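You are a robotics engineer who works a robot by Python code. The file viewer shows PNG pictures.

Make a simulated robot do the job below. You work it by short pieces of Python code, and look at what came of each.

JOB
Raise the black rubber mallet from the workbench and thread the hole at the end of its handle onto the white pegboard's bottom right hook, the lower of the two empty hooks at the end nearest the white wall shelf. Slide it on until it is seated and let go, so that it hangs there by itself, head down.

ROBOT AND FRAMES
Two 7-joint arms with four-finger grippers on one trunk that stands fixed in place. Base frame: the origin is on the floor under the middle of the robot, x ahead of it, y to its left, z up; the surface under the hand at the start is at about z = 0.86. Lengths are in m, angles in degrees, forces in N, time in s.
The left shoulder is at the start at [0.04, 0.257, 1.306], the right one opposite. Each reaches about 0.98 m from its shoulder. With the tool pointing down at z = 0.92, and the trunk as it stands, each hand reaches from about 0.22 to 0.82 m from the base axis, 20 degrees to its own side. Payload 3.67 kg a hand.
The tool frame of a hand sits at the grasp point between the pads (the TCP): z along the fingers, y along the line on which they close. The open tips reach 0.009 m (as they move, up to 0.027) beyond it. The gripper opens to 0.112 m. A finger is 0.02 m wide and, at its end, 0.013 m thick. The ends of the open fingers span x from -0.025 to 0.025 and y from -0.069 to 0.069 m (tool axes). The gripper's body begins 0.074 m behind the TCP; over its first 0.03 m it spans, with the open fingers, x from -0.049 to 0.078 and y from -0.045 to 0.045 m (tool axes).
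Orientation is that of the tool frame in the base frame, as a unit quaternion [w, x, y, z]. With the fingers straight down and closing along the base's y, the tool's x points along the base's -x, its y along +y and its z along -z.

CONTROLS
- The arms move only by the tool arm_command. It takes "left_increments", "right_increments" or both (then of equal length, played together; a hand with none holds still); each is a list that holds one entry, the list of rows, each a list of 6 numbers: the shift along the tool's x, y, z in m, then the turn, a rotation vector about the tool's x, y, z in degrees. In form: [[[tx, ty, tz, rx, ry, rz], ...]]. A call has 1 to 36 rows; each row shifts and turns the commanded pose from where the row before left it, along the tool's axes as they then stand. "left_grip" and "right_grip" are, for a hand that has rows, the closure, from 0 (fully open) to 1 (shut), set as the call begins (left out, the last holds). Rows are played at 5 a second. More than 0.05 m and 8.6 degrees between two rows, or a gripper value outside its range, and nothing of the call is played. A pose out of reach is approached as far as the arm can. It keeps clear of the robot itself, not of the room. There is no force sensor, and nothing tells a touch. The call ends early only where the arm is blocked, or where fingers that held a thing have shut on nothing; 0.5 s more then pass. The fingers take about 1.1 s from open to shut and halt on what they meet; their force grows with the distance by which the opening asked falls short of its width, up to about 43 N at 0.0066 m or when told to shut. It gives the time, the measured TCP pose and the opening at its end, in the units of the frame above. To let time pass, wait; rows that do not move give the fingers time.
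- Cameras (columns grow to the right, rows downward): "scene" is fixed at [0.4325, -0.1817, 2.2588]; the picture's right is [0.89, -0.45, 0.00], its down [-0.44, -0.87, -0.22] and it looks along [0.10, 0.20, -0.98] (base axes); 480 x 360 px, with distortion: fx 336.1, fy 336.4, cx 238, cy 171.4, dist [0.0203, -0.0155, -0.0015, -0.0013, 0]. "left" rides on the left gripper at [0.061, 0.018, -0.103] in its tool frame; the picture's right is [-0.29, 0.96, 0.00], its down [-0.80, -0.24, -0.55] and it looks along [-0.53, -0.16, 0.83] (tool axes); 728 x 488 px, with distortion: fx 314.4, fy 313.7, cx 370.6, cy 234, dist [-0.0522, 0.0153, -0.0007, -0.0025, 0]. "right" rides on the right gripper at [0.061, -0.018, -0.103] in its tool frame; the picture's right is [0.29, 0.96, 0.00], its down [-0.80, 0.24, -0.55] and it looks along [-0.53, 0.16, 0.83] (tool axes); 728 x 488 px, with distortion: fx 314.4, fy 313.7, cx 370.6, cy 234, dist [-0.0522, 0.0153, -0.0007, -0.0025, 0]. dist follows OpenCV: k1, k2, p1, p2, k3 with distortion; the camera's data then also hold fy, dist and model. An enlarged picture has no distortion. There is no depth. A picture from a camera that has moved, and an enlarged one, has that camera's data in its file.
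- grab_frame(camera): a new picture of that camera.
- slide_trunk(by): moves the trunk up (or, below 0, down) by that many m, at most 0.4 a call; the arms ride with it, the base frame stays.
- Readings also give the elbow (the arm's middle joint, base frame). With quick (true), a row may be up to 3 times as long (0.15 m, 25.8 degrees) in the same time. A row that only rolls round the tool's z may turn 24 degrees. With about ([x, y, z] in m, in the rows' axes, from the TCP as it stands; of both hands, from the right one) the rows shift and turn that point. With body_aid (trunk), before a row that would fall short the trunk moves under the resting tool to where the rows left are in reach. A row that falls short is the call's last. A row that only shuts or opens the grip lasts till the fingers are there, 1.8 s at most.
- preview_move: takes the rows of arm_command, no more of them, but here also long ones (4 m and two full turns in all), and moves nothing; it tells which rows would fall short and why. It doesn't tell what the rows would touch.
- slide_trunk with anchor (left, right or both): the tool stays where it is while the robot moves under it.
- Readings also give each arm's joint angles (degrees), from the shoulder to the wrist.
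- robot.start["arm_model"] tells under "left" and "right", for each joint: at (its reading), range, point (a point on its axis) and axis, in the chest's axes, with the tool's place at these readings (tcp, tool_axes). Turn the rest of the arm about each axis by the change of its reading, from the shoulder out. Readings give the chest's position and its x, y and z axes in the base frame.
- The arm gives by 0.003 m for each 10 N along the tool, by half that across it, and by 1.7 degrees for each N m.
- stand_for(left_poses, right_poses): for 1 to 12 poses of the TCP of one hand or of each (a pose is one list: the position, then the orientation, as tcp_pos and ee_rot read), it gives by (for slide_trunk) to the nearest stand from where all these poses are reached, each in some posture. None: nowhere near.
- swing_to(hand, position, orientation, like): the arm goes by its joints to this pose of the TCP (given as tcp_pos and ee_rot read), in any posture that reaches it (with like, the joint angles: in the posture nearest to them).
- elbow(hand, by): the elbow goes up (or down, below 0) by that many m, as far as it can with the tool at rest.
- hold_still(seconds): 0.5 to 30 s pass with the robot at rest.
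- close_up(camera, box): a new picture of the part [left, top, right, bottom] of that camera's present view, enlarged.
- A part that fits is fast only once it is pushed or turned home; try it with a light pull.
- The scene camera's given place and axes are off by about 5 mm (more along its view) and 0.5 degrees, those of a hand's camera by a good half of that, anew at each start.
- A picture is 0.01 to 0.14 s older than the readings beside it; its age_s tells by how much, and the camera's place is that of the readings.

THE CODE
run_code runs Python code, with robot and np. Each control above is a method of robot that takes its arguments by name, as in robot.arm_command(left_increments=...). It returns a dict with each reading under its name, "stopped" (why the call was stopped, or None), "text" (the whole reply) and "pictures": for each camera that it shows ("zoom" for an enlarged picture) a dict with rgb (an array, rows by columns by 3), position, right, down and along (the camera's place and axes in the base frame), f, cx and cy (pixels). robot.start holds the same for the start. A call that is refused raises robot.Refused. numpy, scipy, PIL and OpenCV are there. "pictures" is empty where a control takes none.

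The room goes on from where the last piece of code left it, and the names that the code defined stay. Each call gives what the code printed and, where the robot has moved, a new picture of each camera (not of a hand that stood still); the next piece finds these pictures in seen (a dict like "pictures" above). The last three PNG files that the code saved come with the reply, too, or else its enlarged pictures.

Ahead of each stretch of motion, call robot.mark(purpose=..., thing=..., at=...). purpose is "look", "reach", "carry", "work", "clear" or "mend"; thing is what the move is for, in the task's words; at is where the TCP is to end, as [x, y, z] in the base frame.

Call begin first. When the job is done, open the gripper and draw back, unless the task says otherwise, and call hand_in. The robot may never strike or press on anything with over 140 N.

Request:
begin()

```text
The code runs in /workdir/runs/start0.
clock: 0.0
left_tcp_pos: [0.3977, 0.1633, 1.5961]
left_ee_rot: [-0.001, 0.0, 1.0, 0.0]
left_gripper_width: 0.112
left_joint angles: [168.8, 25.9, -126.3, 76.7, -27.0, 115.2, -138.0]
left_elbow: [0.1203, 0.3879, 1.623]
right_tcp_pos: [0.4128, -0.1209, 1.542]
right_ee_rot: [-0.001, -0.001, 1.0, 0.0]
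right_gripper_width: 0.1118
right_joint angles: [148.3, 31.6, -99.5, 83.9, -41.0, 115.2, -120.5]
right_elbow: [0.2117, -0.4106, 1.5696]
trunk travel left (down, up): [-0.427, 0.087]
chest position: [0.0047, 0.0001, 1.3054]
chest axes: [[1.0, 0.0004, -0.0034], [-0.0004, 1.0, 0.0], [0.0034, 0.0, 1.0]]
at 0 s; pictures: scene, right, left
```

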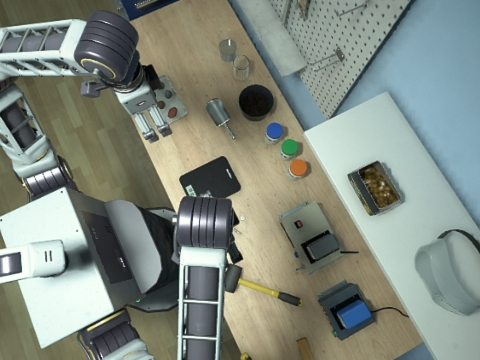

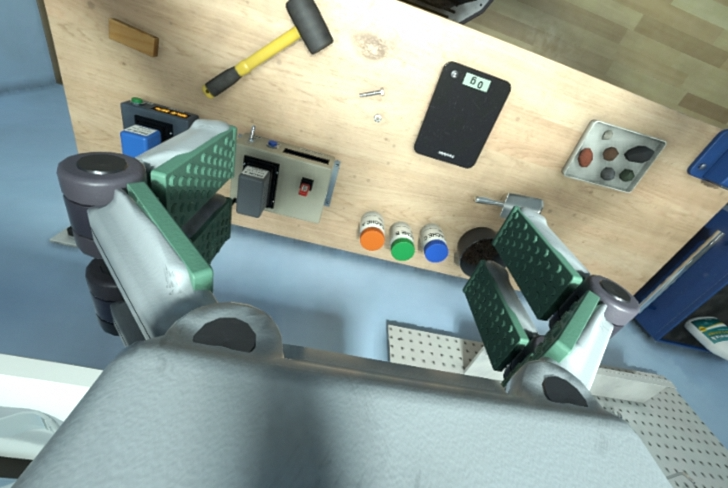

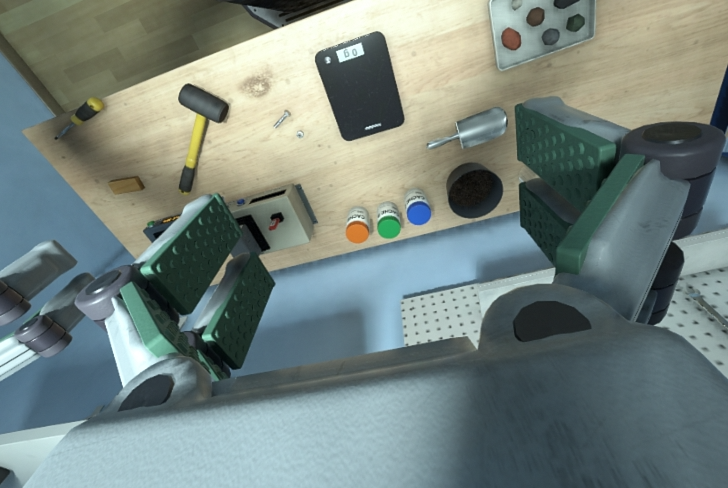

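```python
print(robot.start.keys())
print(robot.start['arm_model'])
for k,p in robot.start['pictures'].items():
    print(k,{a:b for a,b in p.items() if a!='rgb'})
from PIL import Image
def cu(cam,box,name=None):
    r=robot.close_up(camera=cam,box=box)
    p=r['pictures']['zoom']
    if name: Image.fromarray(p['rgb']).save(name)
    return p
z1=cu('scene',[280,0,400,120],'a.png')
z2=cu('scene',[210,240,330,330],'b.png')
z3=cu('right',[190,0,350,120],'c.png')
for p in (z1,z2,z3): print(p['rgb'].shape,{a:b for a,b in p.items() if a!='rgb'})
```

```text
dict_keys(['stopped', 'text', 'clock', 'left_tcp_pos', 'left_ee_rot', 'left_gripper_width', 'left_joint angles', 'left_elbow', 'right_tcp_pos', 'right_ee_rot', 'right_gripper_width', 'right_joint angles', 'right_elbow', 'trunk travel left (down, up)', 'chest position', 'chest axes', 'pictures', 'arm_model'])
{'left': {'at': [168.77, 25.91, -126.27, 76.66, -27.01, 115.19, -138.0], 'range': [[-66.0, 170.0], [-23.0, 147.0], [-147.0, 147.0], [2.0, 144.0], [-164.0, 164.0], [-115.0, 115.0], [-172.0, 172.0]], 'point': [[0.0355, 0.1811, 0.001], [0.0355, 0.2565, 0.001], [0.0537, 0.3026, 0.0941], [0.117, 0.3866, 0.3189], [0.2033, 0.3285, 0.3999], [0.3854, 0.1641, 0.5167], [0.3856, 0.1641, 0.4617]], 'axis': [[0.0, -1.0, 0.0], [-0.9815, 0.0, 0.1913], [-0.1721, -0.4369, -0.8829], [0.7419, 0.5322, -0.408], [-0.6703, 0.6048, -0.43], [0.6691, 0.7432, 0.0023], [-0.0052, 0.0015, 1.0]], 'slides': [False, False, False, False, False, False, False], 'tcp': [0.3865, 0.1638, 0.2952], 'tool_axes': [[-1.0, -0.0001, -0.0052], [-0.0001, 1.0, -0.0015], [0.0052, -0.0015, -1.0]]}, 'right': {'at': [148.27, 31.57, -99.55, 83.88, -41.04, 115.17, -120.48], 'range': [[-66.0, 170.0], [-23.0, 147.0], [-147.0, 147.0], [2.0, 144.0], [-164.0, 164.0], [-115.0, 115.0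], [-172.0, 172.0]], 'point': [[0.0355, -0.1811, 0.001], [0.0355, -0.2566, 0.001], [0.0825, -0.3118, 0.0776], [0.2055, -0.4134, 0.2677], [0.2767, -0.3334, 0.3446], [0.4008, -0.1216, 0.4611], [0.4011, -0.1216, 0.4061]], 'axis': [[0.0, -1.0, 0.0], [0.8523, 0.0, -0.523], [0.4456, -0.5235, 0.7262], [-0.7951, 0.1413, 0.5898], [0.4565, 0.7797, 0.4286], [-0.8618, 0.5072, -0.0046], [0.0058, 0.0008, -1.0]], 'slides': [False, False, False, False, False, False, False], 'tcp': [0.402, -0.1214, 0.2396], 'tool_axes': [[-1.0, -0.0001, -0.0058], [-0.0001, 1.0, 0.0008], [0.0058, 0.0008, -1.0]]}}
scene {'position': array([ 0.4325, -0.1817,  2.2588]), 'right': array([ 0.8936, -0.4488,  0.    ]), 'down': array([-0.4379, -0.872 , -0.2185]), 'along': array([ 0.0981,  0.1953, -0.9758]), 'f': 336.1, 'cx': 238.0, 'cy': 171.4, 'fy': 336.4, 'dist': array([ 0.0203, -0.0155, -0.0015, -0.0013,  0.    ]), 'model': 'radial', 'age_s': 0.053}
right {'position': array([ 0.3526, -0.1403,  1.6448]), 'right': array([-0.2884,  0.9575,  0.002 ]), 'down': array([0.7974, 0.239 , 0.5542]), 'along': array([ 0.5302,  0.1615, -0.8323]), 'f': 314.4, 'cx': 370.6, 'cy': 234.0, 'fy': 313.7, 'dist': array([-0.0522,  0.0153, -0.0007, -0.0025,  0.    ]), 'model': 'radial', 'age_s': 0.031}
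left {'position': array([0.3368, 0.183 , 1.6996]), 'right': array([ 0.2873,  0.9578, -0.0017]), 'down': array([ 0.7982, -0.2385,  0.5533]), 'along': array([ 0.5296, -0.1604, -0.8329]), 'f': 314.4, 'cx': 370.6, 'cy': 234.0, 'fy': 313.7, 'dist': array([-0.0522,  0.0153, -0.0007, -0.0025,  0.    ]), 'model': 'radial', 'age_s': 0.025}
(358, 480, 3) {'position': array([ 0.4325, -0.1817,  2.2588]), 'right': array([ 0.8936, -0.4488,  0.    ]), 'down': array([-0.4379, -0.872 , -0.2185]), 'along': array([ 0.0981,  0.1953, -0.9758]), 'f': 1011.0, 'cx': -66.2, 'cy': 511.8, 'age_s': 0.053}
(358, 480, 3) {'position': array([ 0.4325, -0.1817,  2.2588]), 'right': array([ 0.8936, -0.4488,  0.    ]), 'down': array([-0.4379, -0.872 , -0.2185]), 'along': array([ 0.0981,  0.1953, -0.9758]), 'f': 1343.8, 'cx': 112.1, 'cy': -274.2, 'age_s': 0.053}
(485, 728, 3) {'position': array([ 0.3526, -0.1403,  1.6448]), 'right': array([-0.2884,  0.9575,  0.002 ]), 'down': array([0.7974, 0.239 , 0.5542]), 'along': array([ 0.5302,  0.1615, -0.8323]), 'f': 1200.4, 'cx': 757.8, 'cy': 923.9, 'age_s': 0.031}
at 0 s; pictures: a.png, b.png, c.png
```

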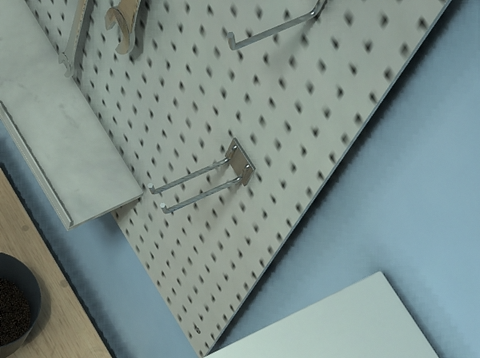

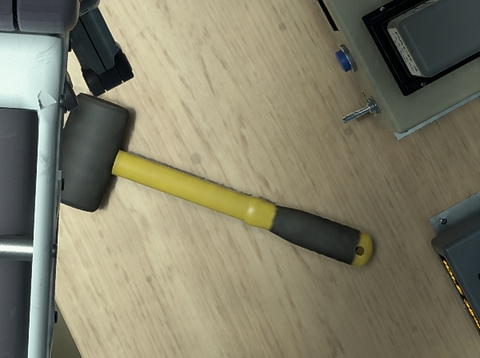

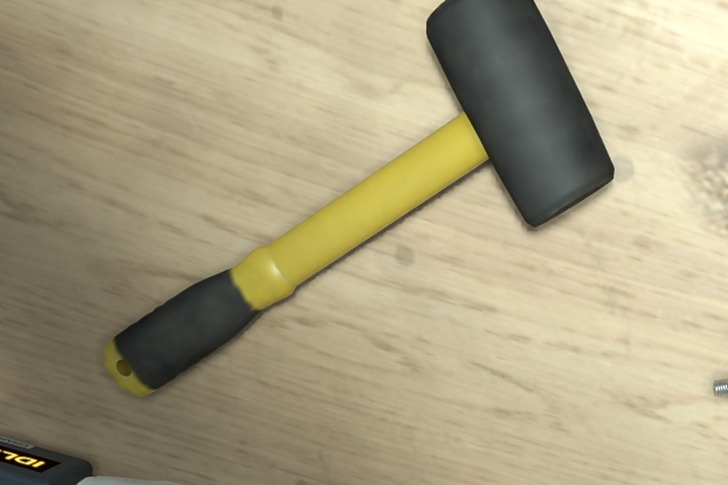

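```python
z4=cu('scene',[300,35,360,80],'a.png')
z5=cu('scene',[240,0,420,135],'b.png')
z6=cu('left',[620,230,728,380],'c.png')
for p in (z4,z5,z6): print(p['rgb'].shape,{a:b for a,b in p.items() if a in('f','cx','cy')})
```

```text
(358, 480, 3) {'f': 2692.6, 'cx': -495.3, 'cy': 1086.7}
(358, 480, 3) {'f': 898.1, 'cx': -5.3, 'cy': 454.7}
(485, 728, 3) {'f': 961.6, 'cx': -516.1, 'cy': 12.2}
at 0 s; pictures: a.png, b.png, c.png
```

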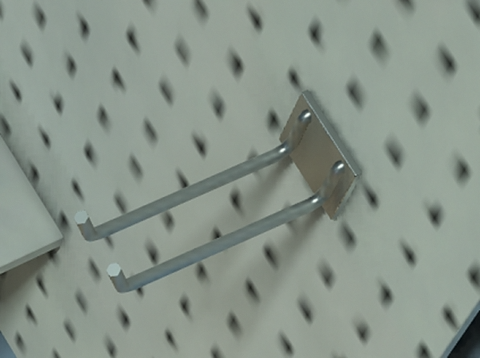

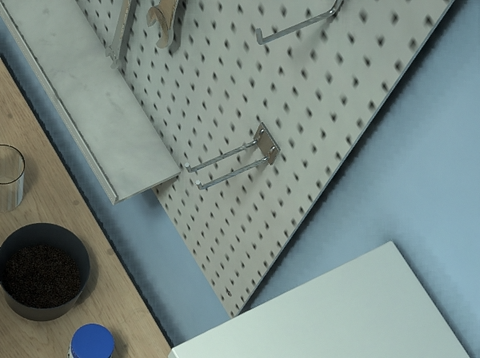

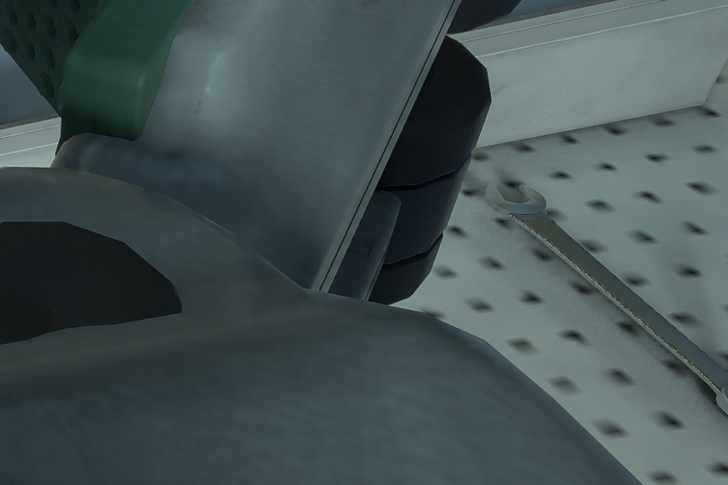

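```python
import cv2
from scipy.spatial.transform import Rotation as Rot
np.set_printoptions(precision=4,suppress=True,linewidth=160)
def ray(p,u,v):
    fx=p['f']; fy=p.get('fy',fx)
    if 'dist' in p and p['dist'] is not None:
        K=np.array([[fx,0,p['cx']],[0,fy,p['cy']],[0,0,1]])
        x,y=cv2.undistortPoints(np.array([[[u,v]]],float),K,np.array(p['dist'],float))[0,0]
    else:
        x=(u-p['cx'])/fx; y=(v-p['cy'])/fy
    d=x*np.array(p['right'])+y*np.array(p['down'])+np.array(p['along'])
    return np.array(p['position'],float),d/np.linalg.norm(d)
def proj(p,X):
    X=np.array(X,float)-p['position']
    c=np.array([X@p['right'],X@p['down'],X@p['along']])
    fx=p['f']; fy=p.get('fy',fx)
    if 'dist' in p:
        K=np.array([[fx,0,p['cx']],[0,fy,p['cy']],[0,0,1]])
        return cv2.projectPoints(c[None],np.zeros(3),np.zeros(3),K,np.array(p['dist'],float))[0][0,0]
    return np.array([fx*c[0]/c[2]+p['cx'],fy*c[1]/c[2]+p['cy']])
def tri(*obs):
    A=np.zeros((3,3));b=np.zeros(3);rs=[ray(*o) for o in obs]
    for o,d in rs:
        M=np.eye(3)-np.outer(d,d);A+=M;b+=M@o
    X=np.linalg.solve(A,b)
    return X,[round(float(np.linalg.norm(np.cross(X-o,d))),4) for o,d in rs]
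def onplane(p,u,v,ax,val):
    o,d=ray(p,u,v);return o+d*(val-o[ax])/d[ax]
S=robot.start['pictures']
print('board corner',tri((z5,233,316),(S['right'],388,321),(S['left'],402,296)))
print('hole',tri((z2,360,250),(z3,124,367)))
zr=cu('right',[370,300,490,380],'a.png')
zl=cu('left',[390,270,510,350],'b.png')
zl2=cu('left',[130,75,290,200],'c.png')
```

```text
board corner (array([0.9323, 0.0839, 1.1017]), [0.0076, 0.007, 0.007])
hole (array([ 0.561 , -0.4667,  0.8858]), [0.0133, 0.0133])
at 0 s; pictures: a.png, b.png, c.png
```

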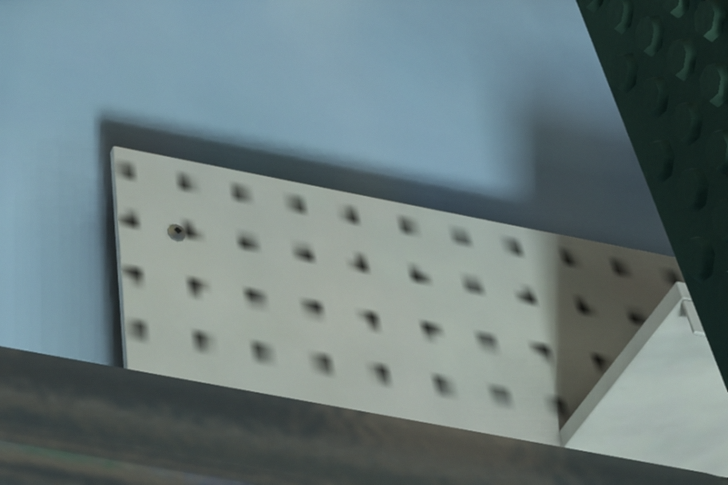

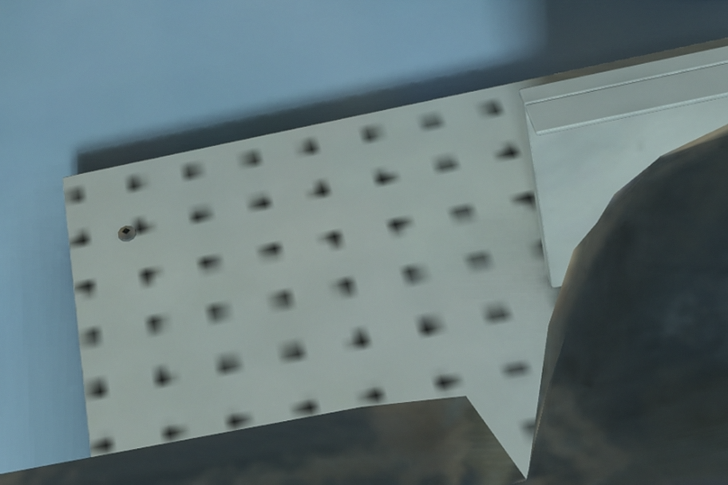

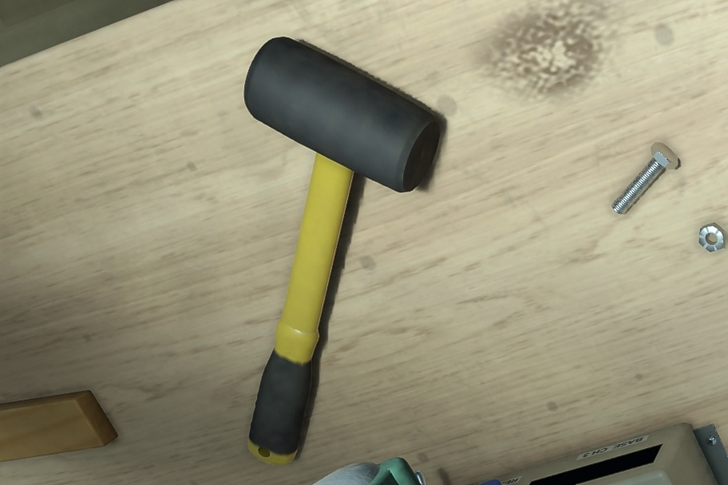

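```python
def up(p,box,s,name):
    im=Image.fromarray(p['rgb']).crop(box); im=im.resize((im.width*s,im.height*s),Image.BICUBIC); im.save(name)
zh1=cu('right',[180,70,240,110],'a.png')
zh2=cu('scene',[280,285,320,315],'b.png')
zh3=cu('scene',[305,55,329,73],'c.png')
for p in (zh1,zh2,zh3): print(p['rgb'].shape,{a:b for a,b in p.items() if a in('f','cx','cy')})
print('corner',tri((zr,113,147),(zl,64,178)))
print('screw',tri((zr,177,232),(zl,126,233)))
print('screw',tri((zr,177,232),(zl,126,233),(z1,197,329)))
print('hole',tri((zl2,264,452),(z3,124,367)))
```

```text
(485, 728, 3) {'f': 3593.6, 'cx': 2232.4, 'cy': 1923.9}
(358, 480, 3) {'f': 4035.1, 'cx': -504.5, 'cy': -1362.3}
(358, 480, 3) {'f': 5058.3, 'cx': -946.7, 'cy': 1788.1}
corner (array([0.935 , 0.0844, 1.1152]), [0.0044, 0.0044])
screw (array([0.932 , 0.1087, 1.1561]), [0.0039, 0.0039])
screw (array([0.9169, 0.1027, 1.1655]), [0.0063, 0.008, 0.0096])
hole (array([ 0.5651, -0.458 ,  0.8808]), [0.0062, 0.0062])
at 0 s; pictures: a.png, b.png, c.png
```

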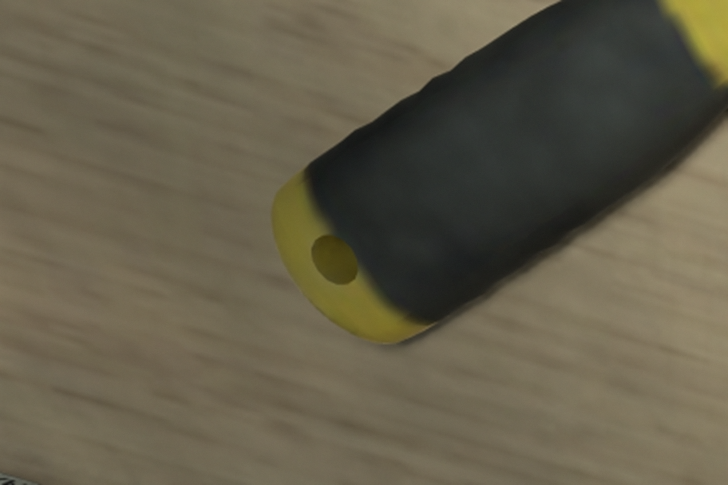

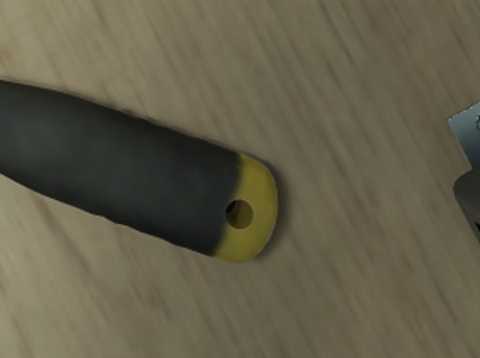

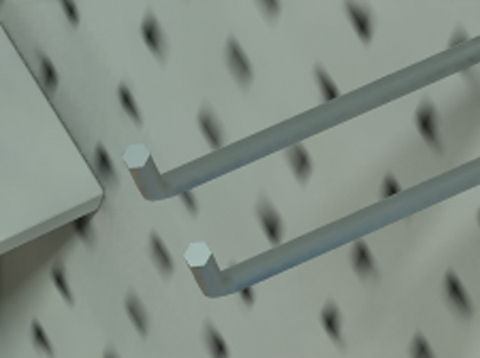

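```python
for bx in (0.915,0.93):
    print('bx',bx)
    for n,(u,v) in dict(pl_tl=(305,92),pl_tr=(356,177),pl_br=(333,220),pl_bl=(281,139)).items():
        print(n,onplane(z4,u,v,0,bx-0.002))
    for n,root,pts in (('L',(304,117),[(282,151),(91,234),(82,217)]),('R',(338,168),[(316,201),(123,286),(114,270)])):
        r=onplane(z4,*root,0,bx-0.004);print(n,r)
        for q in pts: print('   ',onplane(z4,*q,1,r[1]))
    print('corner',onplane(z5,233,316,0,bx), 'edge',onplane(z5,453,0,0,bx),'bottom',onplane(z5,157,193,0,bx))
    print('tray back corner',onplane(z5,180,175,0,bx))
    r=onplane(z1,321,3,0,bx-0.004);print('upper hook',r,onplane(z1,235,47,1,r[1]),onplane(z1,231,35,1,r[1]))
print('tray front',tri((z5,115,203),(zr,680,283),(zl,521,90)))
print('tray back',tri((z5,180,175),(zr,562,443),(zl,553,287)))
zs=cu('scene',[280,80,480,230],'a.png')
zr2=cu('right',[0,300,200,488],'b.png')
zl3=cu('left',[0,380,160,488],'c.png')
```

```text
bx 0.915
pl_tl [0.913  0.1695 1.4403]
pl_tr [0.913  0.1347 1.4388]
pl_br [0.913  0.1342 1.4123]
pl_bl [0.913  0.1697 1.4117]
L [0.911  0.1637 1.435 ]
    [0.9085 0.1637 1.416 ]
    [0.8311 0.1637 1.4209]
    [0.8236 0.1637 1.4376]
R [0.911  0.1415 1.4359]
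    [0.9089 0.1415 1.4168]
    [0.831  0.1415 1.4215]
    [0.8232 0.1415 1.4383]
corner [0.915  0.0709 1.1304] edge [0.915  0.0719 1.7207] bottom [0.915  0.2773 1.1221]
tray back corner [0.915  0.2495 1.2131]
upper hook [0.911  0.1531 1.6317] [0.8419 0.1531 1.6252] [0.8327 0.1531 1.6432]
bx 0.93
pl_tl [0.928  0.1804 1.4148]
pl_tr [0.928  0.1445 1.4133]
pl_br [0.928  0.1441 1.3858]
pl_bl [0.928  0.1806 1.3852]
L [0.926  0.1745 1.4092]
    [0.9234 0.1745 1.3896]
    [0.8436 0.1745 1.3947]
    [0.8359 0.1745 1.4119]
R [0.926  0.1516 1.4101]
    [0.9238 0.1516 1.3904]
    [0.8435 0.1516 1.3953]
    [0.8355 0.1516 1.4126]
corner [0.93   0.0787 1.0954] edge [0.93   0.0798 1.704 ] bottom [0.93   0.2915 1.0868]
tray back corner [0.93   0.2629 1.1806]
upper hook [0.926  0.1636 1.6121] [0.8548 0.1636 1.6053] [0.8452 0.1636 1.6239]
tray front (array([0.8222, 0.2567, 1.2248]), [0.0091, 0.0057, 0.0084])
tray back (array([0.9121, 0.2528, 1.2338]), [0.0118, 0.0058, 0.0115])
at 0 s; pictures: a.png, b.png, c.png
```

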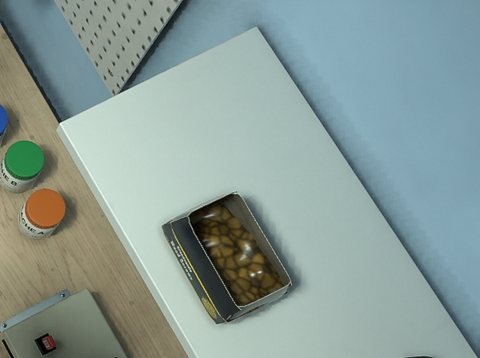

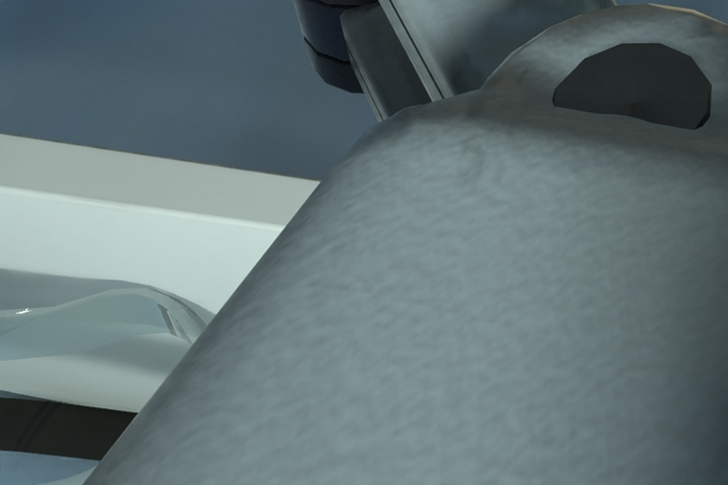

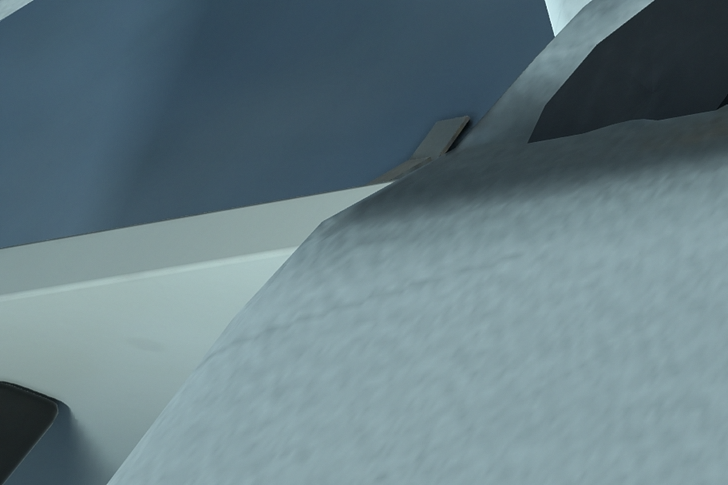

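```python
c=onplane(zs,257,27,0,0.945);print('shelf back-left',c,'front-left',onplane(zs,60,124,2,c[2]),onplane(zs,195,357,2,c[2]))
def tiles(cam,nx,ny,box=None):
    W,H=(480,360) if cam=='scene' else (728,488)
    l,t,r,b=box or (0,0,W,H)
    out=[]
    for i in range(nx):
        for j in range(ny):
            out.append(cu(cam,[int(l+(r-l)*i/nx),int(t+(b-t)*j/ny),int(l+(r-l)*(i+1)/nx),int(t+(b-t)*(j+1)/ny)]))
    return out
X0,X1,Y0,Y1,RES=0.2,0.95,-0.75,0.6,0.001
def ortho(ts,z=0.86,X0=X0,X1=X1,Y0=Y0,Y1=Y1,RES=RES):
    xs=X1-np.arange(int(round((X1-X0)/RES)))*RES; ys=Y1-np.arange(int(round((Y1-Y0)/RES)))*RES
    P=np.stack(list(np.meshgrid(xs,ys,indexing='ij'))+[np.full((len(xs),len(ys)),z)],-1)
    return warp(ts,P)
def warp(ts,P):
    out=np.zeros(P.shape,np.uint8);best=np.full(P.shape[:2],1.0)
    for p in ts:
        Q=P-p['position'];a=Q@p['along'];u=p['f']*(Q@p['right'])/a+p['cx'];v=p['f']*(Q@p['down'])/a+p['cy']
        h,w=p['rgb'].shape[:2]
        sc=np.maximum(abs(u/(w-1)*2-1),abs(v/(h-1)*2-1));sc[a<=0]=9
        im=cv2.remap(p['rgb'],u.astype('f4'),v.astype('f4'),cv2.INTER_LINEAR)
        m=sc<best;out[m]=im[m];best[m]=sc[m]
    return out
T0={'scene':tiles('scene',4,5,(120,0,460,360)),'right':tiles('right',4,3,(0,0,728,366)),'left':tiles('left',4,3,(0,0,728,366))}
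O0={k:ortho(v) for k,v in T0.items()}
for k,n in zip(O0,'abc'): Image.fromarray(O0[k]).save(n+'.png')
```

```text
shelf back-left [ 0.945  -0.007   1.4663] front-left [ 0.7043 -0.0079  1.4663] [ 0.7054 -0.275   1.4663]
at 0 s; pictures: a.png, b.png, c.png
```

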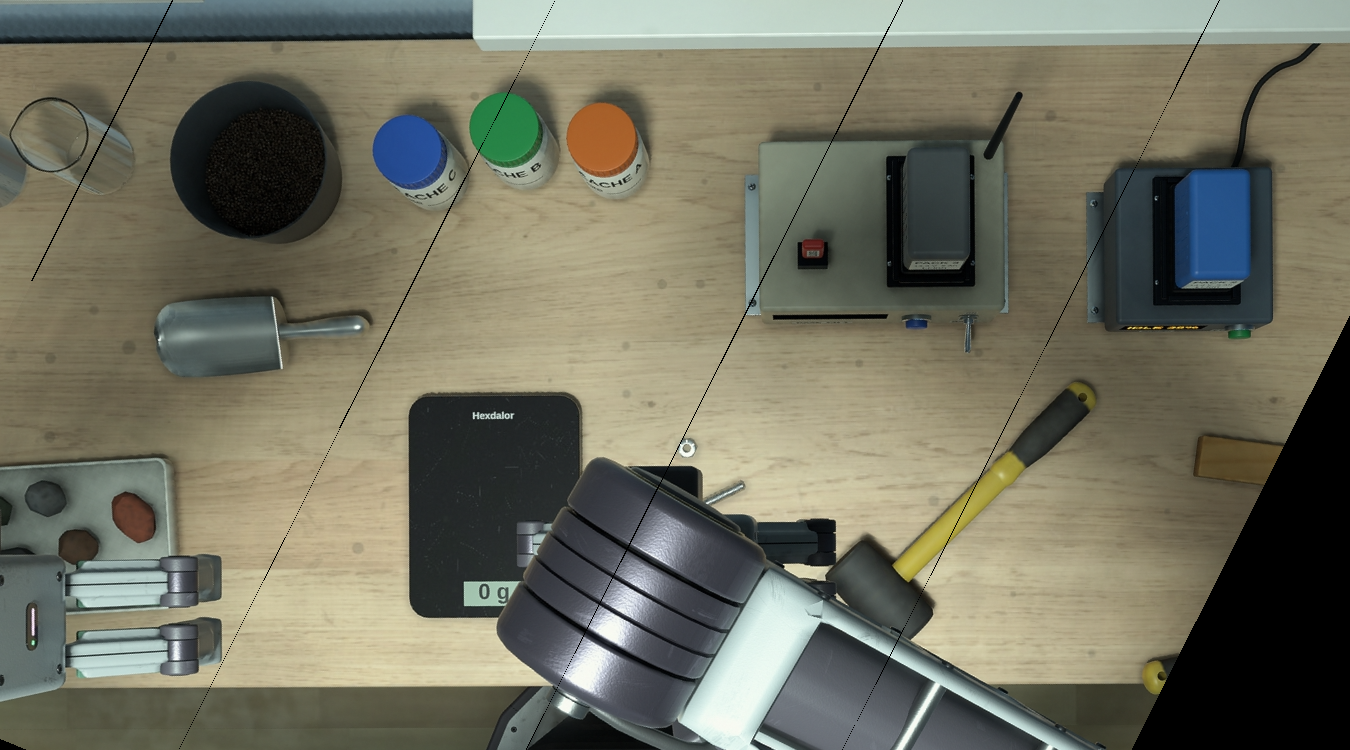

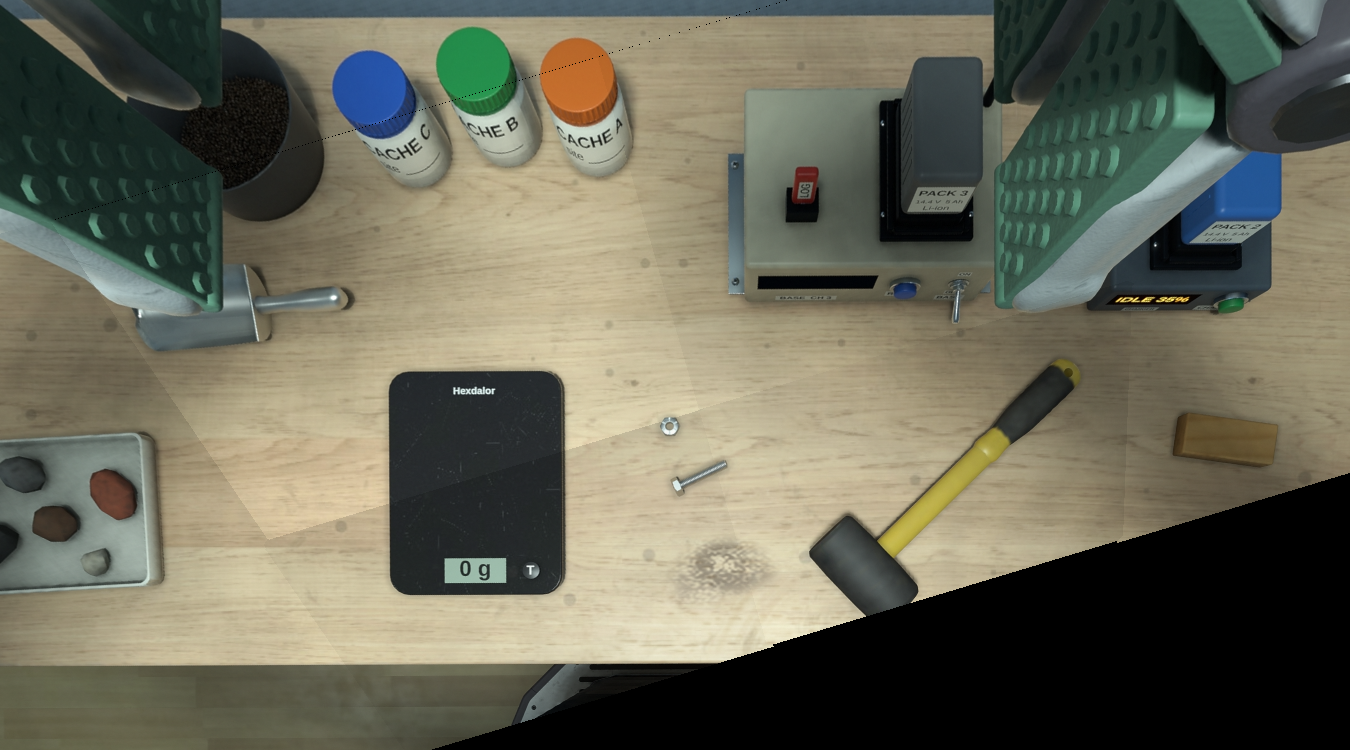

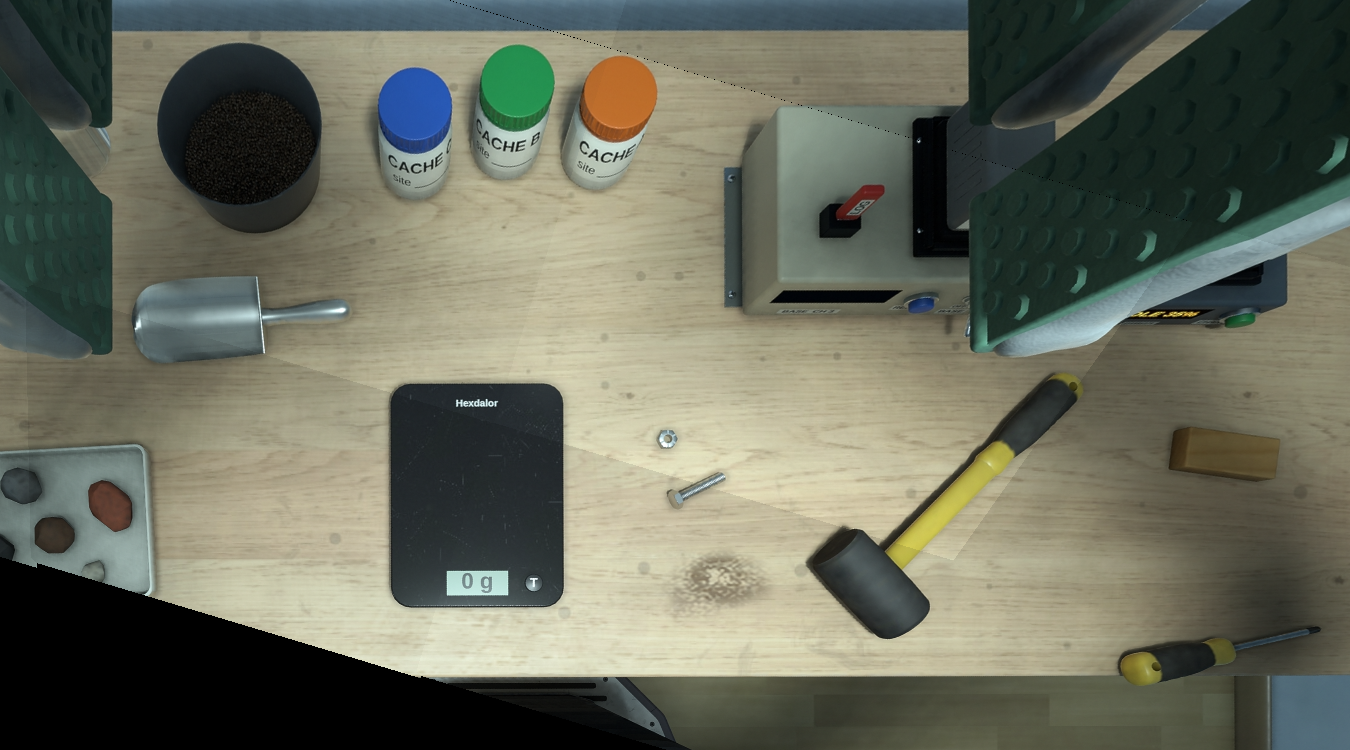

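```python
from scipy.optimize import least_squares
def campose(p):
    R=np.stack([p['right'],p['down'],p['along']],1);U,_,V=np.linalg.svd(R);return np.array(p['position'],float),U@V
def hp(im):
    g=np.log(cv2.cvtColor(im,cv2.COLOR_RGB2GRAY).astype('f4')+5);return cv2.GaussianBlur(g,(0,0),1.0)-cv2.GaussianBlur(g,(0,0),6)
def wood(im):
    im=cv2.medianBlur(im,5).astype(int);r,g,b=im[...,0],im[...,1],im[...,2]
    return (r>85)&(r-b>14)&(r-b<75)&(r>=g)
def match(A,B,mA,mB,w=22,s=35,step=30,thr=0.7):
    a,b=hp(A),hp(B);out=[]
    for i in range(w+s,a.shape[0]-w-s,step):
        for j in range(w+s,a.shape[1]-w-s,step):
            if not mA[i-w-4:i+w+5,j-w-4:j+w+5].all(): continue
            r=cv2.matchTemplate(b[i-w-s:i+w+s+1,j-w-s:j+w+s+1],a[i-w:i+w+1,j-w:j+w+1],cv2.TM_CCOEFF_NORMED)
            y,x=np.unravel_index(r.argmax(),r.shape)
            if r[y,x]<thr or min(x,y)<1 or max(x,y)>=2*s: continue
            dx=(r[y,x-1]-r[y,x+1])/(2*(r[y,x-1]-2*r[y,x]+r[y,x+1]));dy=(r[y-1,x]-r[y+1,x])/(2*(r[y-1,x]-2*r[y,x]+r[y+1,x]))
            I,J=i+y-s,j+x-s
            if not mB[I-w:I+w+1,J-w:J+w+1].all(): continue
            out.append((i,j,I+dy,J+dx))
    return np.array(out)
def o2w(i,j): return np.stack([X1-i*RES,Y1-j*RES,0*i+0.86],-1)
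def toc(p,X):
    o,R=campose(p);d=(X-o)@R;return d/np.linalg.norm(d,axis=-1,keepdims=True)
BM=[]
for a,b in (('scene','right'),('scene','left'),('left','right')):
    m=match(O0[a],O0[b],wood(O0[a]),wood(O0[b]));print(a,b,len(m),np.median(m[:,2:]-m[:,:2],0),np.std(m[:,2:]-m[:,:2],0))
    BM.append(((a,campose(S[a]),toc(S[a],o2w(m[:,0],m[:,1]))),(b,campose(S[b]),toc(S[b],o2w(m[:,2],m[:,3])))))
CI={'scene':0,'left':6,'right':12}
def cpose(x,cam,pose):
    o,R=pose;c=x[CI[cam]:CI[cam]+6];return o+R@c[:3],R@Rot.from_rotvec(c[3:]).as_matrix()
def ob(cam,p,u,v):
    o,d=ray(p,u,v);return (cam,campose(p),toc(p,o+d))
def wray(x,o_):
    o,R=cpose(x,o_[0],o_[1]);return o,o_[2]@R.T
def tric(x,obs):
    A=np.zeros((3,3));b=np.zeros(3);rs=[wray(x,o) for o in obs]
    for o,d in rs:
        M=np.eye(3)-np.outer(d,d);A+=M;b+=M@o
    X=np.linalg.solve(A,b);return X,np.array([np.cross(X-o,d) for o,d in rs])
PTS={'screw':[ob('right',zr,177,232),ob('left',zl,126,233),ob('scene',z1,197,329)],
 'corner':[ob('right',zr,113,147),ob('left',zl,64,178)],
 'trayf':[ob('scene',z5,115,203),ob('right',zr,680,283),ob('left',zl,521,90)],
 'hole':[ob('scene',zh2,239.5,214.5),ob('right',zh1,335,259.5),ob('left',zl2,264,452)]}
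SIG=np.r_[[.005,.005,.008],[np.radians(.5)]*3,[.003]*3,[np.radians(.3)]*3,[.003]*3,[np.radians(.3)]*3]
def resid(x):
    r=[x[:18]/SIG,[(x[18]-0.86)/0.004]]
    for A,B in BM:
        P=[]
        for o_ in (A,B):
            o,d=wray(x,o_);P.append(o+d*((x[18]-o[2])/d[:,2:3]))
        e=(P[0]-P[1])[:,:2].ravel()/0.0006
        r.append(np.sign(e)*np.sqrt(2*(np.sqrt(1+e*e)-1)))
    for k,obs in PTS.items(): r.append(tric(x,obs)[1].ravel()/0.001)
    return np.concatenate(r)
x0=np.r_[np.zeros(18),0.86]
sol=least_squares(resid,x0,x_scale=0.003);CX=sol.x
print(CX[:18].reshape(3,6)*np.r_[[1000]*3,[57.3]*3],CX[18],np.sqrt(np.mean(sol.fun[19:]**2)))
for k,obs in PTS.items():
    X,e=tric(CX,obs);print(k,X,np.linalg.norm(e,axis=1))
def fix(cam,p):
    o,R=cpose(CX,cam,campose(p));q=dict(p);q.update(position=o,right=R[:,0],down=R[:,1],along=R[:,2]);return q
Image.fromarray(O0['left'][:10,:10]).save('a.png')
```

```text
scene right 159 [-21.124  -17.3551] [0.646 1.178]
scene left 160 [ -7.8567 -22.3438] [1.179  1.3565]
left right 196 [-12.9146   4.5086] [0.7    0.8546]
[[ 3.1056 -1.6056  6.248   0.854   0.0492  0.0451]
 [-0.8696  1.3665  2.9953 -0.2432  0.0208 -0.1312]
 [ 2.4937 -1.5379 -3.4303  0.2224  0.083   0.0333]] 0.8608213853430654 0.42742962457497335
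screw [0.9255 0.1092 1.1617] [0.0006 0.0006 0.0011]
corner [0.9289 0.0845 1.1207] [0.0001 0.0001]
trayf [0.8315 0.2652 1.2197] [0.001  0.0012 0.0009]
hole [ 0.5644 -0.4562  0.8851] [0.0002 0.0003 0.0002]
at 0 s; pictures: a.png
```

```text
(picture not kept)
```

```python
F=lambda p:fix('scene',p)
def tp(*a):
    X,e=tric(CX,[ob(*o) for o in a]);return X,np.linalg.norm(e,axis=1)
print('junction',tp(('scene',z2,115,163),('right',z3,478,136),('left',zl2,335,161)))
print('collar',tp(('scene',z2,254,211),('right',z3,273,272),('left',zl2,298,336)))
print('head c',tp(('right',z3,520,100),('left',zl2,342,115)))
for n,root,pts in (('L',(304,117),[(282,151),(91,234),(82,217)]),('R',(338,168),[(316,201),(123,286),(114,270)])):
    r=onplane(F(z4),*root,0,0.923);print(n,r)
    for q in pts: print('   ',onplane(F(z4),*q,1,r[1]))
c=onplane(F(zs),257,27,0,0.945);print('shelf',c,onplane(F(zs),60,124,2,c[2]))
# shelf front top edge from left cam
for zz in (1.44,1.48,1.52): print(zz,onplane(F(zs),195,357,2,zz),onplane(fix('left',zl3),100,280,2,zz),onplane(fix('right',zr2),100,199,2,zz))
print('bracket',onplane(fix('left',zl3),455,118,0,0.945))
def Q(R): q=Rot.from_matrix(R).as_quat();return [q[3],q[0],q[1],q[2]]
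def RM(q): return Rot.from_quat([q[1],q[2],q[3],q[0]]).as_matrix()
def rx(a): return Rot.from_euler('x',a,degrees=True).as_matrix()
def ry(a): return Rot.from_euler('y',a,degrees=True).as_matrix()
def rz(a): return Rot.from_euler('z',a,degrees=True).as_matrix()
RD=np.diag([-1.,1,-1])
pl=lambda p,R:[float(v) for v in list(p)+Q(R)]
poses=[pl([0.425,-0.315,0.885],rz(-45)@RD)]
for a,h in ((25,[0.83,0.155,1.46]),(55,[0.843,0.155,1.43]),(85,[0.85,0.155,1.43]),(90,[0.895,0.155,1.425])):
    R=ry(-a)@RD;poses.append(pl(np.array(h)+R[:,0]*0.2,R));print(np.array(poses[-1]))
print(robot.stand_for(left_poses=poses)['text'])
print(robot.stand_for(right_poses=poses)['text'])
```

```text
junction (array([ 0.3926, -0.2776,  0.8915]), array([0.0017, 0.0011, 0.0014]))
collar (array([ 0.4912, -0.3789,  0.8811]), array([0.0006, 0.0015, 0.0016]))
head c (array([ 0.3707, -0.2588,  0.8882]), array([0., 0.]))
L [0.923  0.1763 1.4346]
    [0.9203 0.1763 1.4161]
    [0.8427 0.1763 1.4206]
    [0.8352 0.1763 1.4367]
R [0.923  0.154  1.4352]
    [0.9207 0.154  1.4166]
    [0.8425 0.154  1.4209]
    [0.8348 0.154  1.4371]
shelf [0.945  0.0004 1.4818] [ 0.7084 -0.0006  1.4818]
1.44 [ 0.7227 -0.266   1.44  ] [ 0.7779 -0.6506  1.44  ] [ 0.7926 -0.4389  1.44  ]
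1.48 [ 0.7086 -0.2618  1.48  ] [ 0.7098 -0.5215  1.48  ] [ 0.7067 -0.3809  1.48  ]
1.52 [ 0.6946 -0.2576  1.52  ] [ 0.6418 -0.3925  1.52  ] [ 0.6209 -0.3228  1.52  ]
bracket [ 0.945  -0.7639  1.2746]
[0.6487 0.155  1.3755 0.2164 0.     0.9763 0.    ]
[0.7283 0.155  1.2662 0.4617 0.     0.887  0.    ]
[0.8326 0.155  1.2308 0.6756 0.     0.7373 0.    ]
[0.895  0.155  1.225  0.7071 0.     0.7071 0.    ]
by: None
by: None
at 0 s; pictures: scene
```

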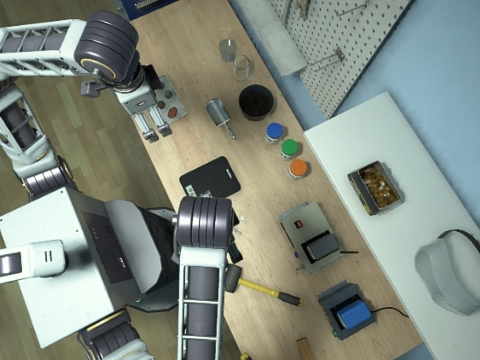

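```python
for p in poses:
    print(np.array(p),robot.stand_for(left_poses=[p])['text'],robot.stand_for(right_poses=[p])['text'])
print(robot.stand_for(left_poses=poses[1:])['text'])
AM=robot.start['arm_model']
def fk(hand,q,chest,CA=np.eye(3),full=False):
    m=AM[hand];R=np.eye(3);t=np.zeros(3);pts=[]
    for i in range(7):
        a=np.array(m['axis'][i]);a=a/np.linalg.norm(a);p=np.array(m['point'][i])
        pts.append(chest+CA@(R@p+t))
        Ri=Rot.from_rotvec(a*np.radians(q[i]-m['at'][i])).as_matrix()
        t=t+R@(p-Ri@p);R=R@Ri
    P=chest+CA@(R@np.array(m['tcp'])+t);RR=CA@R@np.array(m['tool_axes']).T
    return (P,RR,np.array(pts)) if full else (P,RR)
st=robot.start
for h in('left','right'):
    print(fk(h,st[h+'_joint angles'],np.array(st['chest position']),np.array(st['chest axes']).T,True))
```

```text
[ 0.425  -0.315   0.885   0.      0.3827  0.9239  0.    ] by: None by: 0.0
[0.6487 0.155  1.3755 0.2164 0.     0.9763 0.    ] by: 0.0 by: 0.0
[0.7283 0.155  1.2662 0.4617 0.     0.887  0.    ] by: 0.0 by: 0.0
[0.8326 0.155  1.2308 0.6756 0.     0.7373 0.    ] by: 0.0 by: 0.0
[0.895  0.155  1.225  0.7071 0.     0.7071 0.    ] by: 0.0 by: None
by: 0.0
(array([0.392 , 0.1641, 1.5991]), array([[-1.    , -0.0006,  0.0015],
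       [-0.0006,  1.    , -0.0007],
       [-0.0015, -0.0007, -1.    ]]), array([[0.0401, 0.1812, 1.3063],
       [0.0401, 0.2566, 1.3063],
       [0.0586, 0.3027, 1.3993],
       [0.1225, 0.3867, 1.624 ],
       [0.2091, 0.3286, 1.7046],
       [0.3917, 0.1642, 1.8207],
       [0.3917, 0.1642, 1.7657]]))
(array([ 0.407 , -0.1212,  1.544 ]), array([[-1.    , -0.0017,  0.0025],
       [-0.0017,  1.    ,  0.0012],
       [-0.0025,  0.0012, -1.    ]]), array([[ 0.0403, -0.181 ,  1.3063],
       [ 0.0403, -0.2565,  1.3063],
       [ 0.0875, -0.3117,  1.3827],
       [ 0.2111, -0.4134,  1.5724],
       [ 0.2824, -0.3334,  1.6492],
       [ 0.4066, -0.1215,  1.7655],
       [ 0.4067, -0.1215,  1.7105]]))
at 0 s; pictures: scene
```

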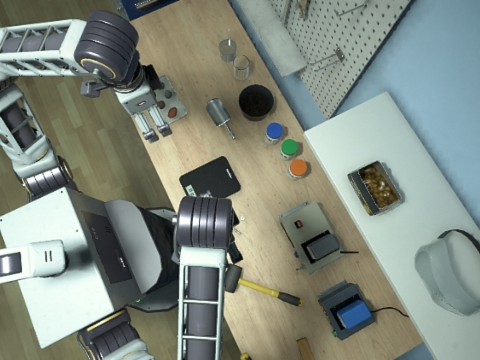

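```python
hd=np.array([0.5644-0.3707,-0.4562+0.2588,0]);print(np.linalg.norm(hd),np.degrees(np.arctan2(hd[1],hd[0])));hd/=np.linalg.norm(hd)
HC=np.array([0.3707,-0.2588,0.888])
for s in (0.06,0.08):
  for lean in (-20,-10,0,10,20,30,40):
    row=[]
    for roll in (-20,-10,0,10,20):
        R=rz(-45.5)@rx(roll)@ry(-lean)@RD
        row.append(robot.stand_for(left_poses=[pl(HC+hd*s,R)])['by'])
    print('L',s,lean,row)
for hx in (0.88,0.89,0.90):
  for a in (80,85,90):
    row=[]
    for roll in (0,5,10,15):
        R=rz(roll)@ry(-a)@RD
        row.append(robot.stand_for(right_poses=[pl(np.array([hx,0.154,1.418])+R[:,0]*0.21,R)])['by'])
    print('R',hx,a,row)
```

```text
0.27656183756982816 -45.54203032464654
L 0.06 -20 [None, None, None, None, None]
L 0.06 -10 [-0.2, None, None, None, None]
L 0.06 0 [-0.2, -0.2, -0.2, None, None]
L 0.06 10 [-0.2, -0.2, -0.2, -0.2, None]
L 0.06 20 [-0.1, -0.1, -0.1, -0.2, -0.2]
L 0.06 30 [0.0, 0.0, 0.0, -0.1, -0.1]
L 0.06 40 [0.0, 0.0, 0.0, 0.0, 0.0]
L 0.08 -20 [None, None, None, None, None]
L 0.08 -10 [None, None, None, None, None]
L 0.08 0 [-0.2, -0.2, None, None, None]
L 0.08 10 [-0.2, -0.2, -0.2, None, None]
L 0.08 20 [-0.2, -0.2, -0.2, -0.2, -0.2]
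L 0.08 30 [-0.1, -0.1, -0.1, -0.1, -0.2]
L 0.08 40 [0.0, 0.0, 0.0, -0.1, -0.1]
R 0.88 80 [None, 0.0, 0.0, 0.0]
R 0.88 85 [None, None, 0.0, 0.0]
R 0.88 90 [None, None, None, None]
R 0.89 80 [None, 0.0, 0.0, 0.0]
R 0.89 85 [None, None, None, 0.0]
R 0.89 90 [None, None, None, None]
R 0.9 80 [None, None, 0.0, 0.0]
R 0.9 85 [None, None, None, None]
R 0.9 90 [None, None, None, None]
at 0 s; pictures: scene
```

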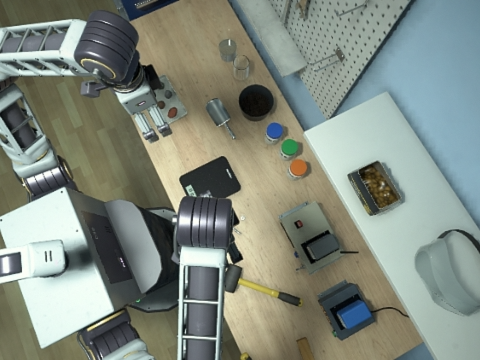

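```python
from scipy.interpolate import CubicSpline, PchipInterpolator
def path(wps,dl=0.035,da=6.5,ease=True,n=None):
    P=np.array([w[0] for w in wps],float);R0=wps[0][1]
    V=np.array([Rot.from_matrix(w[1]@R0.T).as_rotvec() for w in wps])
    seg=np.maximum(np.linalg.norm(np.diff(P,axis=0),axis=1)/dl,np.degrees(np.linalg.norm(np.diff(V,axis=0),axis=1))/da)
    t=np.r_[0,np.cumsum(seg+1e-6)]
    fp,fv=PchipInterpolator(t,P),PchipInterpolator(t,V)
    tt=np.linspace(0,t[-1],600)
    s=np.r_[0,np.cumsum(np.maximum(np.linalg.norm(np.diff(fp(tt),axis=0),axis=1)/dl,np.degrees(np.linalg.norm(np.diff(fv(tt),axis=0),axis=1))/da)+1e-9)]
    N=n or int(np.ceil(s[-1]+(2 if ease else 0)))
    w=np.ones(N)
    if ease and N>=4: w[[0,-1]]=0.33;w[[1,-2]]=0.7
    u=np.interp(np.cumsum(w)/w.sum()*s[-1],s,tt)
    return [(fp(k),Rot.from_rotvec(fv(k)).as_matrix()@R0) for k in u]
def rows(p0,ps):
    out=[];p,R=p0
    for q,Rq in ps:
        out.append([float(v) for v in np.r_[R.T@(q-p),np.degrees(Rot.from_matrix(R.T@Rq).as_rotvec())]]);p,R=q,Rq
    return out
def pose(r,h): return np.array(r[h+'_tcp_pos']),RM(r[h+'_ee_rot'])
LEAN=15
RG=rz(-45.5)@ry(-LEAN)@RD
PG=HC+hd*0.066;PG[2]=0.896
print(PG,robot.stand_for(left_poses=[pl(PG,RG)])['by'])
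up2=np.array([0,0,0.2])
L0=pose(st,'left')
PRE=PG-RG[:,2]*0.085
wps=[L0,(np.array([0.42,0.13,1.15])+up2,rz(-12)@ry(-5)@RD),(np.array([0.42,-0.03,1.02])+up2,rz(-28)@ry(-12)@RD),(PRE+up2,RG)]
ps=path(wps);print(len(ps))
r=robot.preview_move(left_increments=[rows(L0,ps+[(PG+up2,RG)])]);print(r)
```

```text
[ 0.4169 -0.3059  0.896 ] -0.2
23
{'stopped': None, 'text': 'every row is in reach', 'every row is in reach': '', 'pictures': {}}
at 0 s; pictures: scene
```

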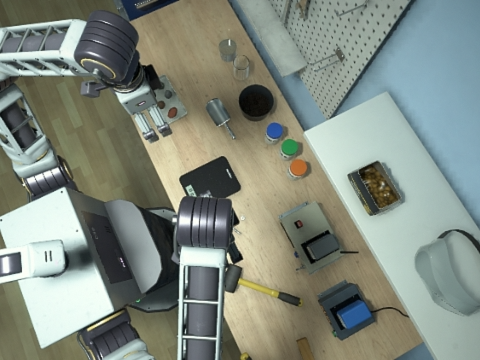

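```python
robot.mark(purpose='reach',thing='black rubber mallet',at=PG.tolist())
r=robot.slide_trunk(by=-0.2);print(r['text'])
L0=pose(r,'left')
wps=[L0,(np.array([0.42,0.13,1.15]),rz(-12)@ry(-5)@RD),(np.array([0.42,-0.03,1.02]),rz(-28)@ry(-12)@RD),(PRE,RG)]
ps=path(wps)
pv=robot.preview_move(left_increments=[rows(L0,ps+[(PG,RG)])])['text'];print(pv)
if pv.startswith('every'):
    r=robot.arm_command(left_increments=[rows(L0,ps)],left_grip=0.4);print(r['text']);print(PRE,Q(RG))
r_pre=r
```

```text
clock: 3.0
left_tcp_pos: [0.398, 0.1637, 1.3979]
left_ee_rot: [-0.001, 0.0, 1.0, 0.0]
left_gripper_width: 0.112
left_joint angles: [168.7, 25.8, -126.2, 76.4, -27.0, 115.3, -138.0]
left_elbow: [0.1227, 0.3859, 1.4252]
right_tcp_pos: [0.4123, -0.1218, 1.3427]
right_ee_rot: [-0.001, -0.001, 1.0, 0.0]
right_gripper_width: 0.1118
right_joint angles: [148.3, 31.4, -99.6, 83.6, -41.0, 115.3, -120.7]
right_elbow: [0.2139, -0.4106, 1.3721]
trunk travel left (down, up): [-0.227, 0.287]
chest position: [0.0036, 0.0005, 1.1055]
chest axes: [[1.0, 0.0, -0.0032], [0.0, 1.0, 0.0], [0.0032, 0.0, 1.0]]
every row is in reach
clock: 8.7
left_tcp_pos: [0.3996, -0.2903, 0.9806]
left_ee_rot: [0.12, 0.384, 0.914, -0.049]
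left_gripper_width: 0.0674
left_joint angles: [126.4, -14.5, -105.5, 84.3, -62.1, 61.8, -133.5]
left_elbow: [0.3134, 0.1374, 1.2968]
right_tcp_pos: [0.4125, -0.1236, 1.3427]
right_ee_rot: [-0.001, -0.001, 1.0, 0.001]
right_gripper_width: 0.1118
right_joint angles: [148.3, 31.4, -99.6, 83.8, -41.0, 115.2, -120.5]
right_elbow: [0.2139, -0.4106, 1.3721]
left joints allow a turn about the tool's z of: [40.0, -50.0]
trunk travel left (down, up): [-0.227, 0.287]
chest position: [0.0039, -0.0016, 1.1063]
chest axes: [[1.0, 0.0, -0.0039], [0.0, 1.0, 0.0017], [0.0039, -0.0017, 1.0]]
[ 0.4015 -0.2902  0.9781] [np.float64(0.12037138129377575), np.float64(0.3834025957517505), np.float64(0.9143114145166044), np.float64(-0.05047590931220865)]
at 9 s; pictures: scene, right, left
```

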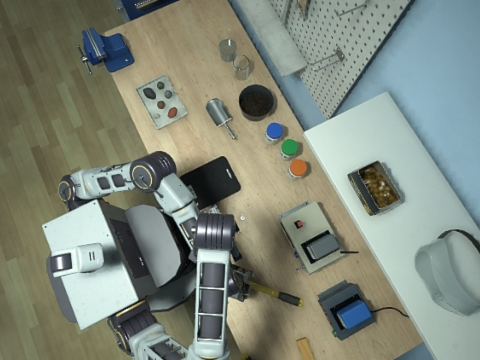

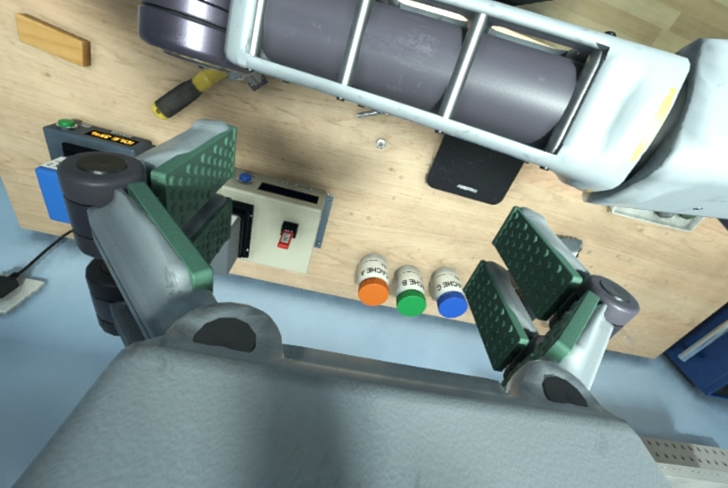

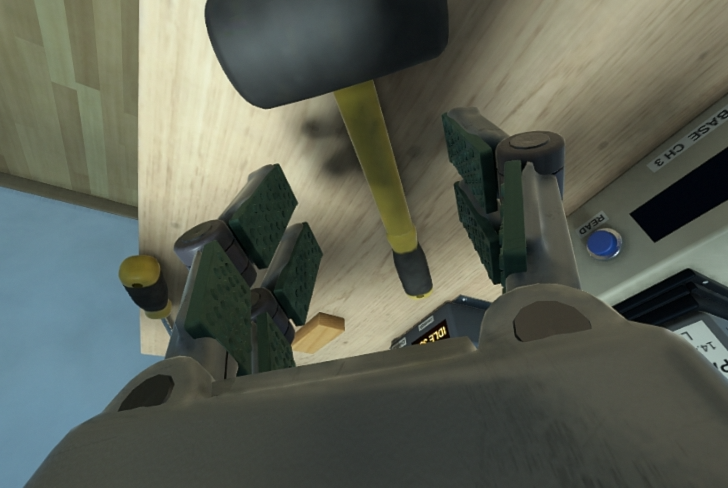

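```python
S1=dict(seen)
pL=fix('left',seen['left'])
for a,b,z in (((333,92),(373,81),0.8865),((388,232),(413,224),0.880)):
    A,B=onplane(pL,*a,2,z),onplane(pL,*b,2,z);c=(A+B)/2
    print(c,np.linalg.norm(A-B),'s',(c-HC)@hd,'lat',(c-PG)@RG[:,1])
T1={'right':tiles('right',4,3,(0,0,728,366)),'left':tiles('left',3,2,(120,0,728,366))}
ze1=cu('left',[375,245,465,305],'a.png')
ze2=cu('right',[140,70,230,130],'b.png')
ze3=cu('left',[190,0,490,200],'c.png')
print(ze1['f'],ze2['f'])
```

```text
[ 0.393  -0.2819  0.8865] 0.023103466975441602 s 0.032084571944152054 lat -0.00025111669703444255
[ 0.4846 -0.3751  0.88  ] 0.02293740844866889 s 0.162783176007774 lat -0.00024222624118866535
2511.8 2395.8
at 9 s; pictures: a.png, b.png, c.png
```

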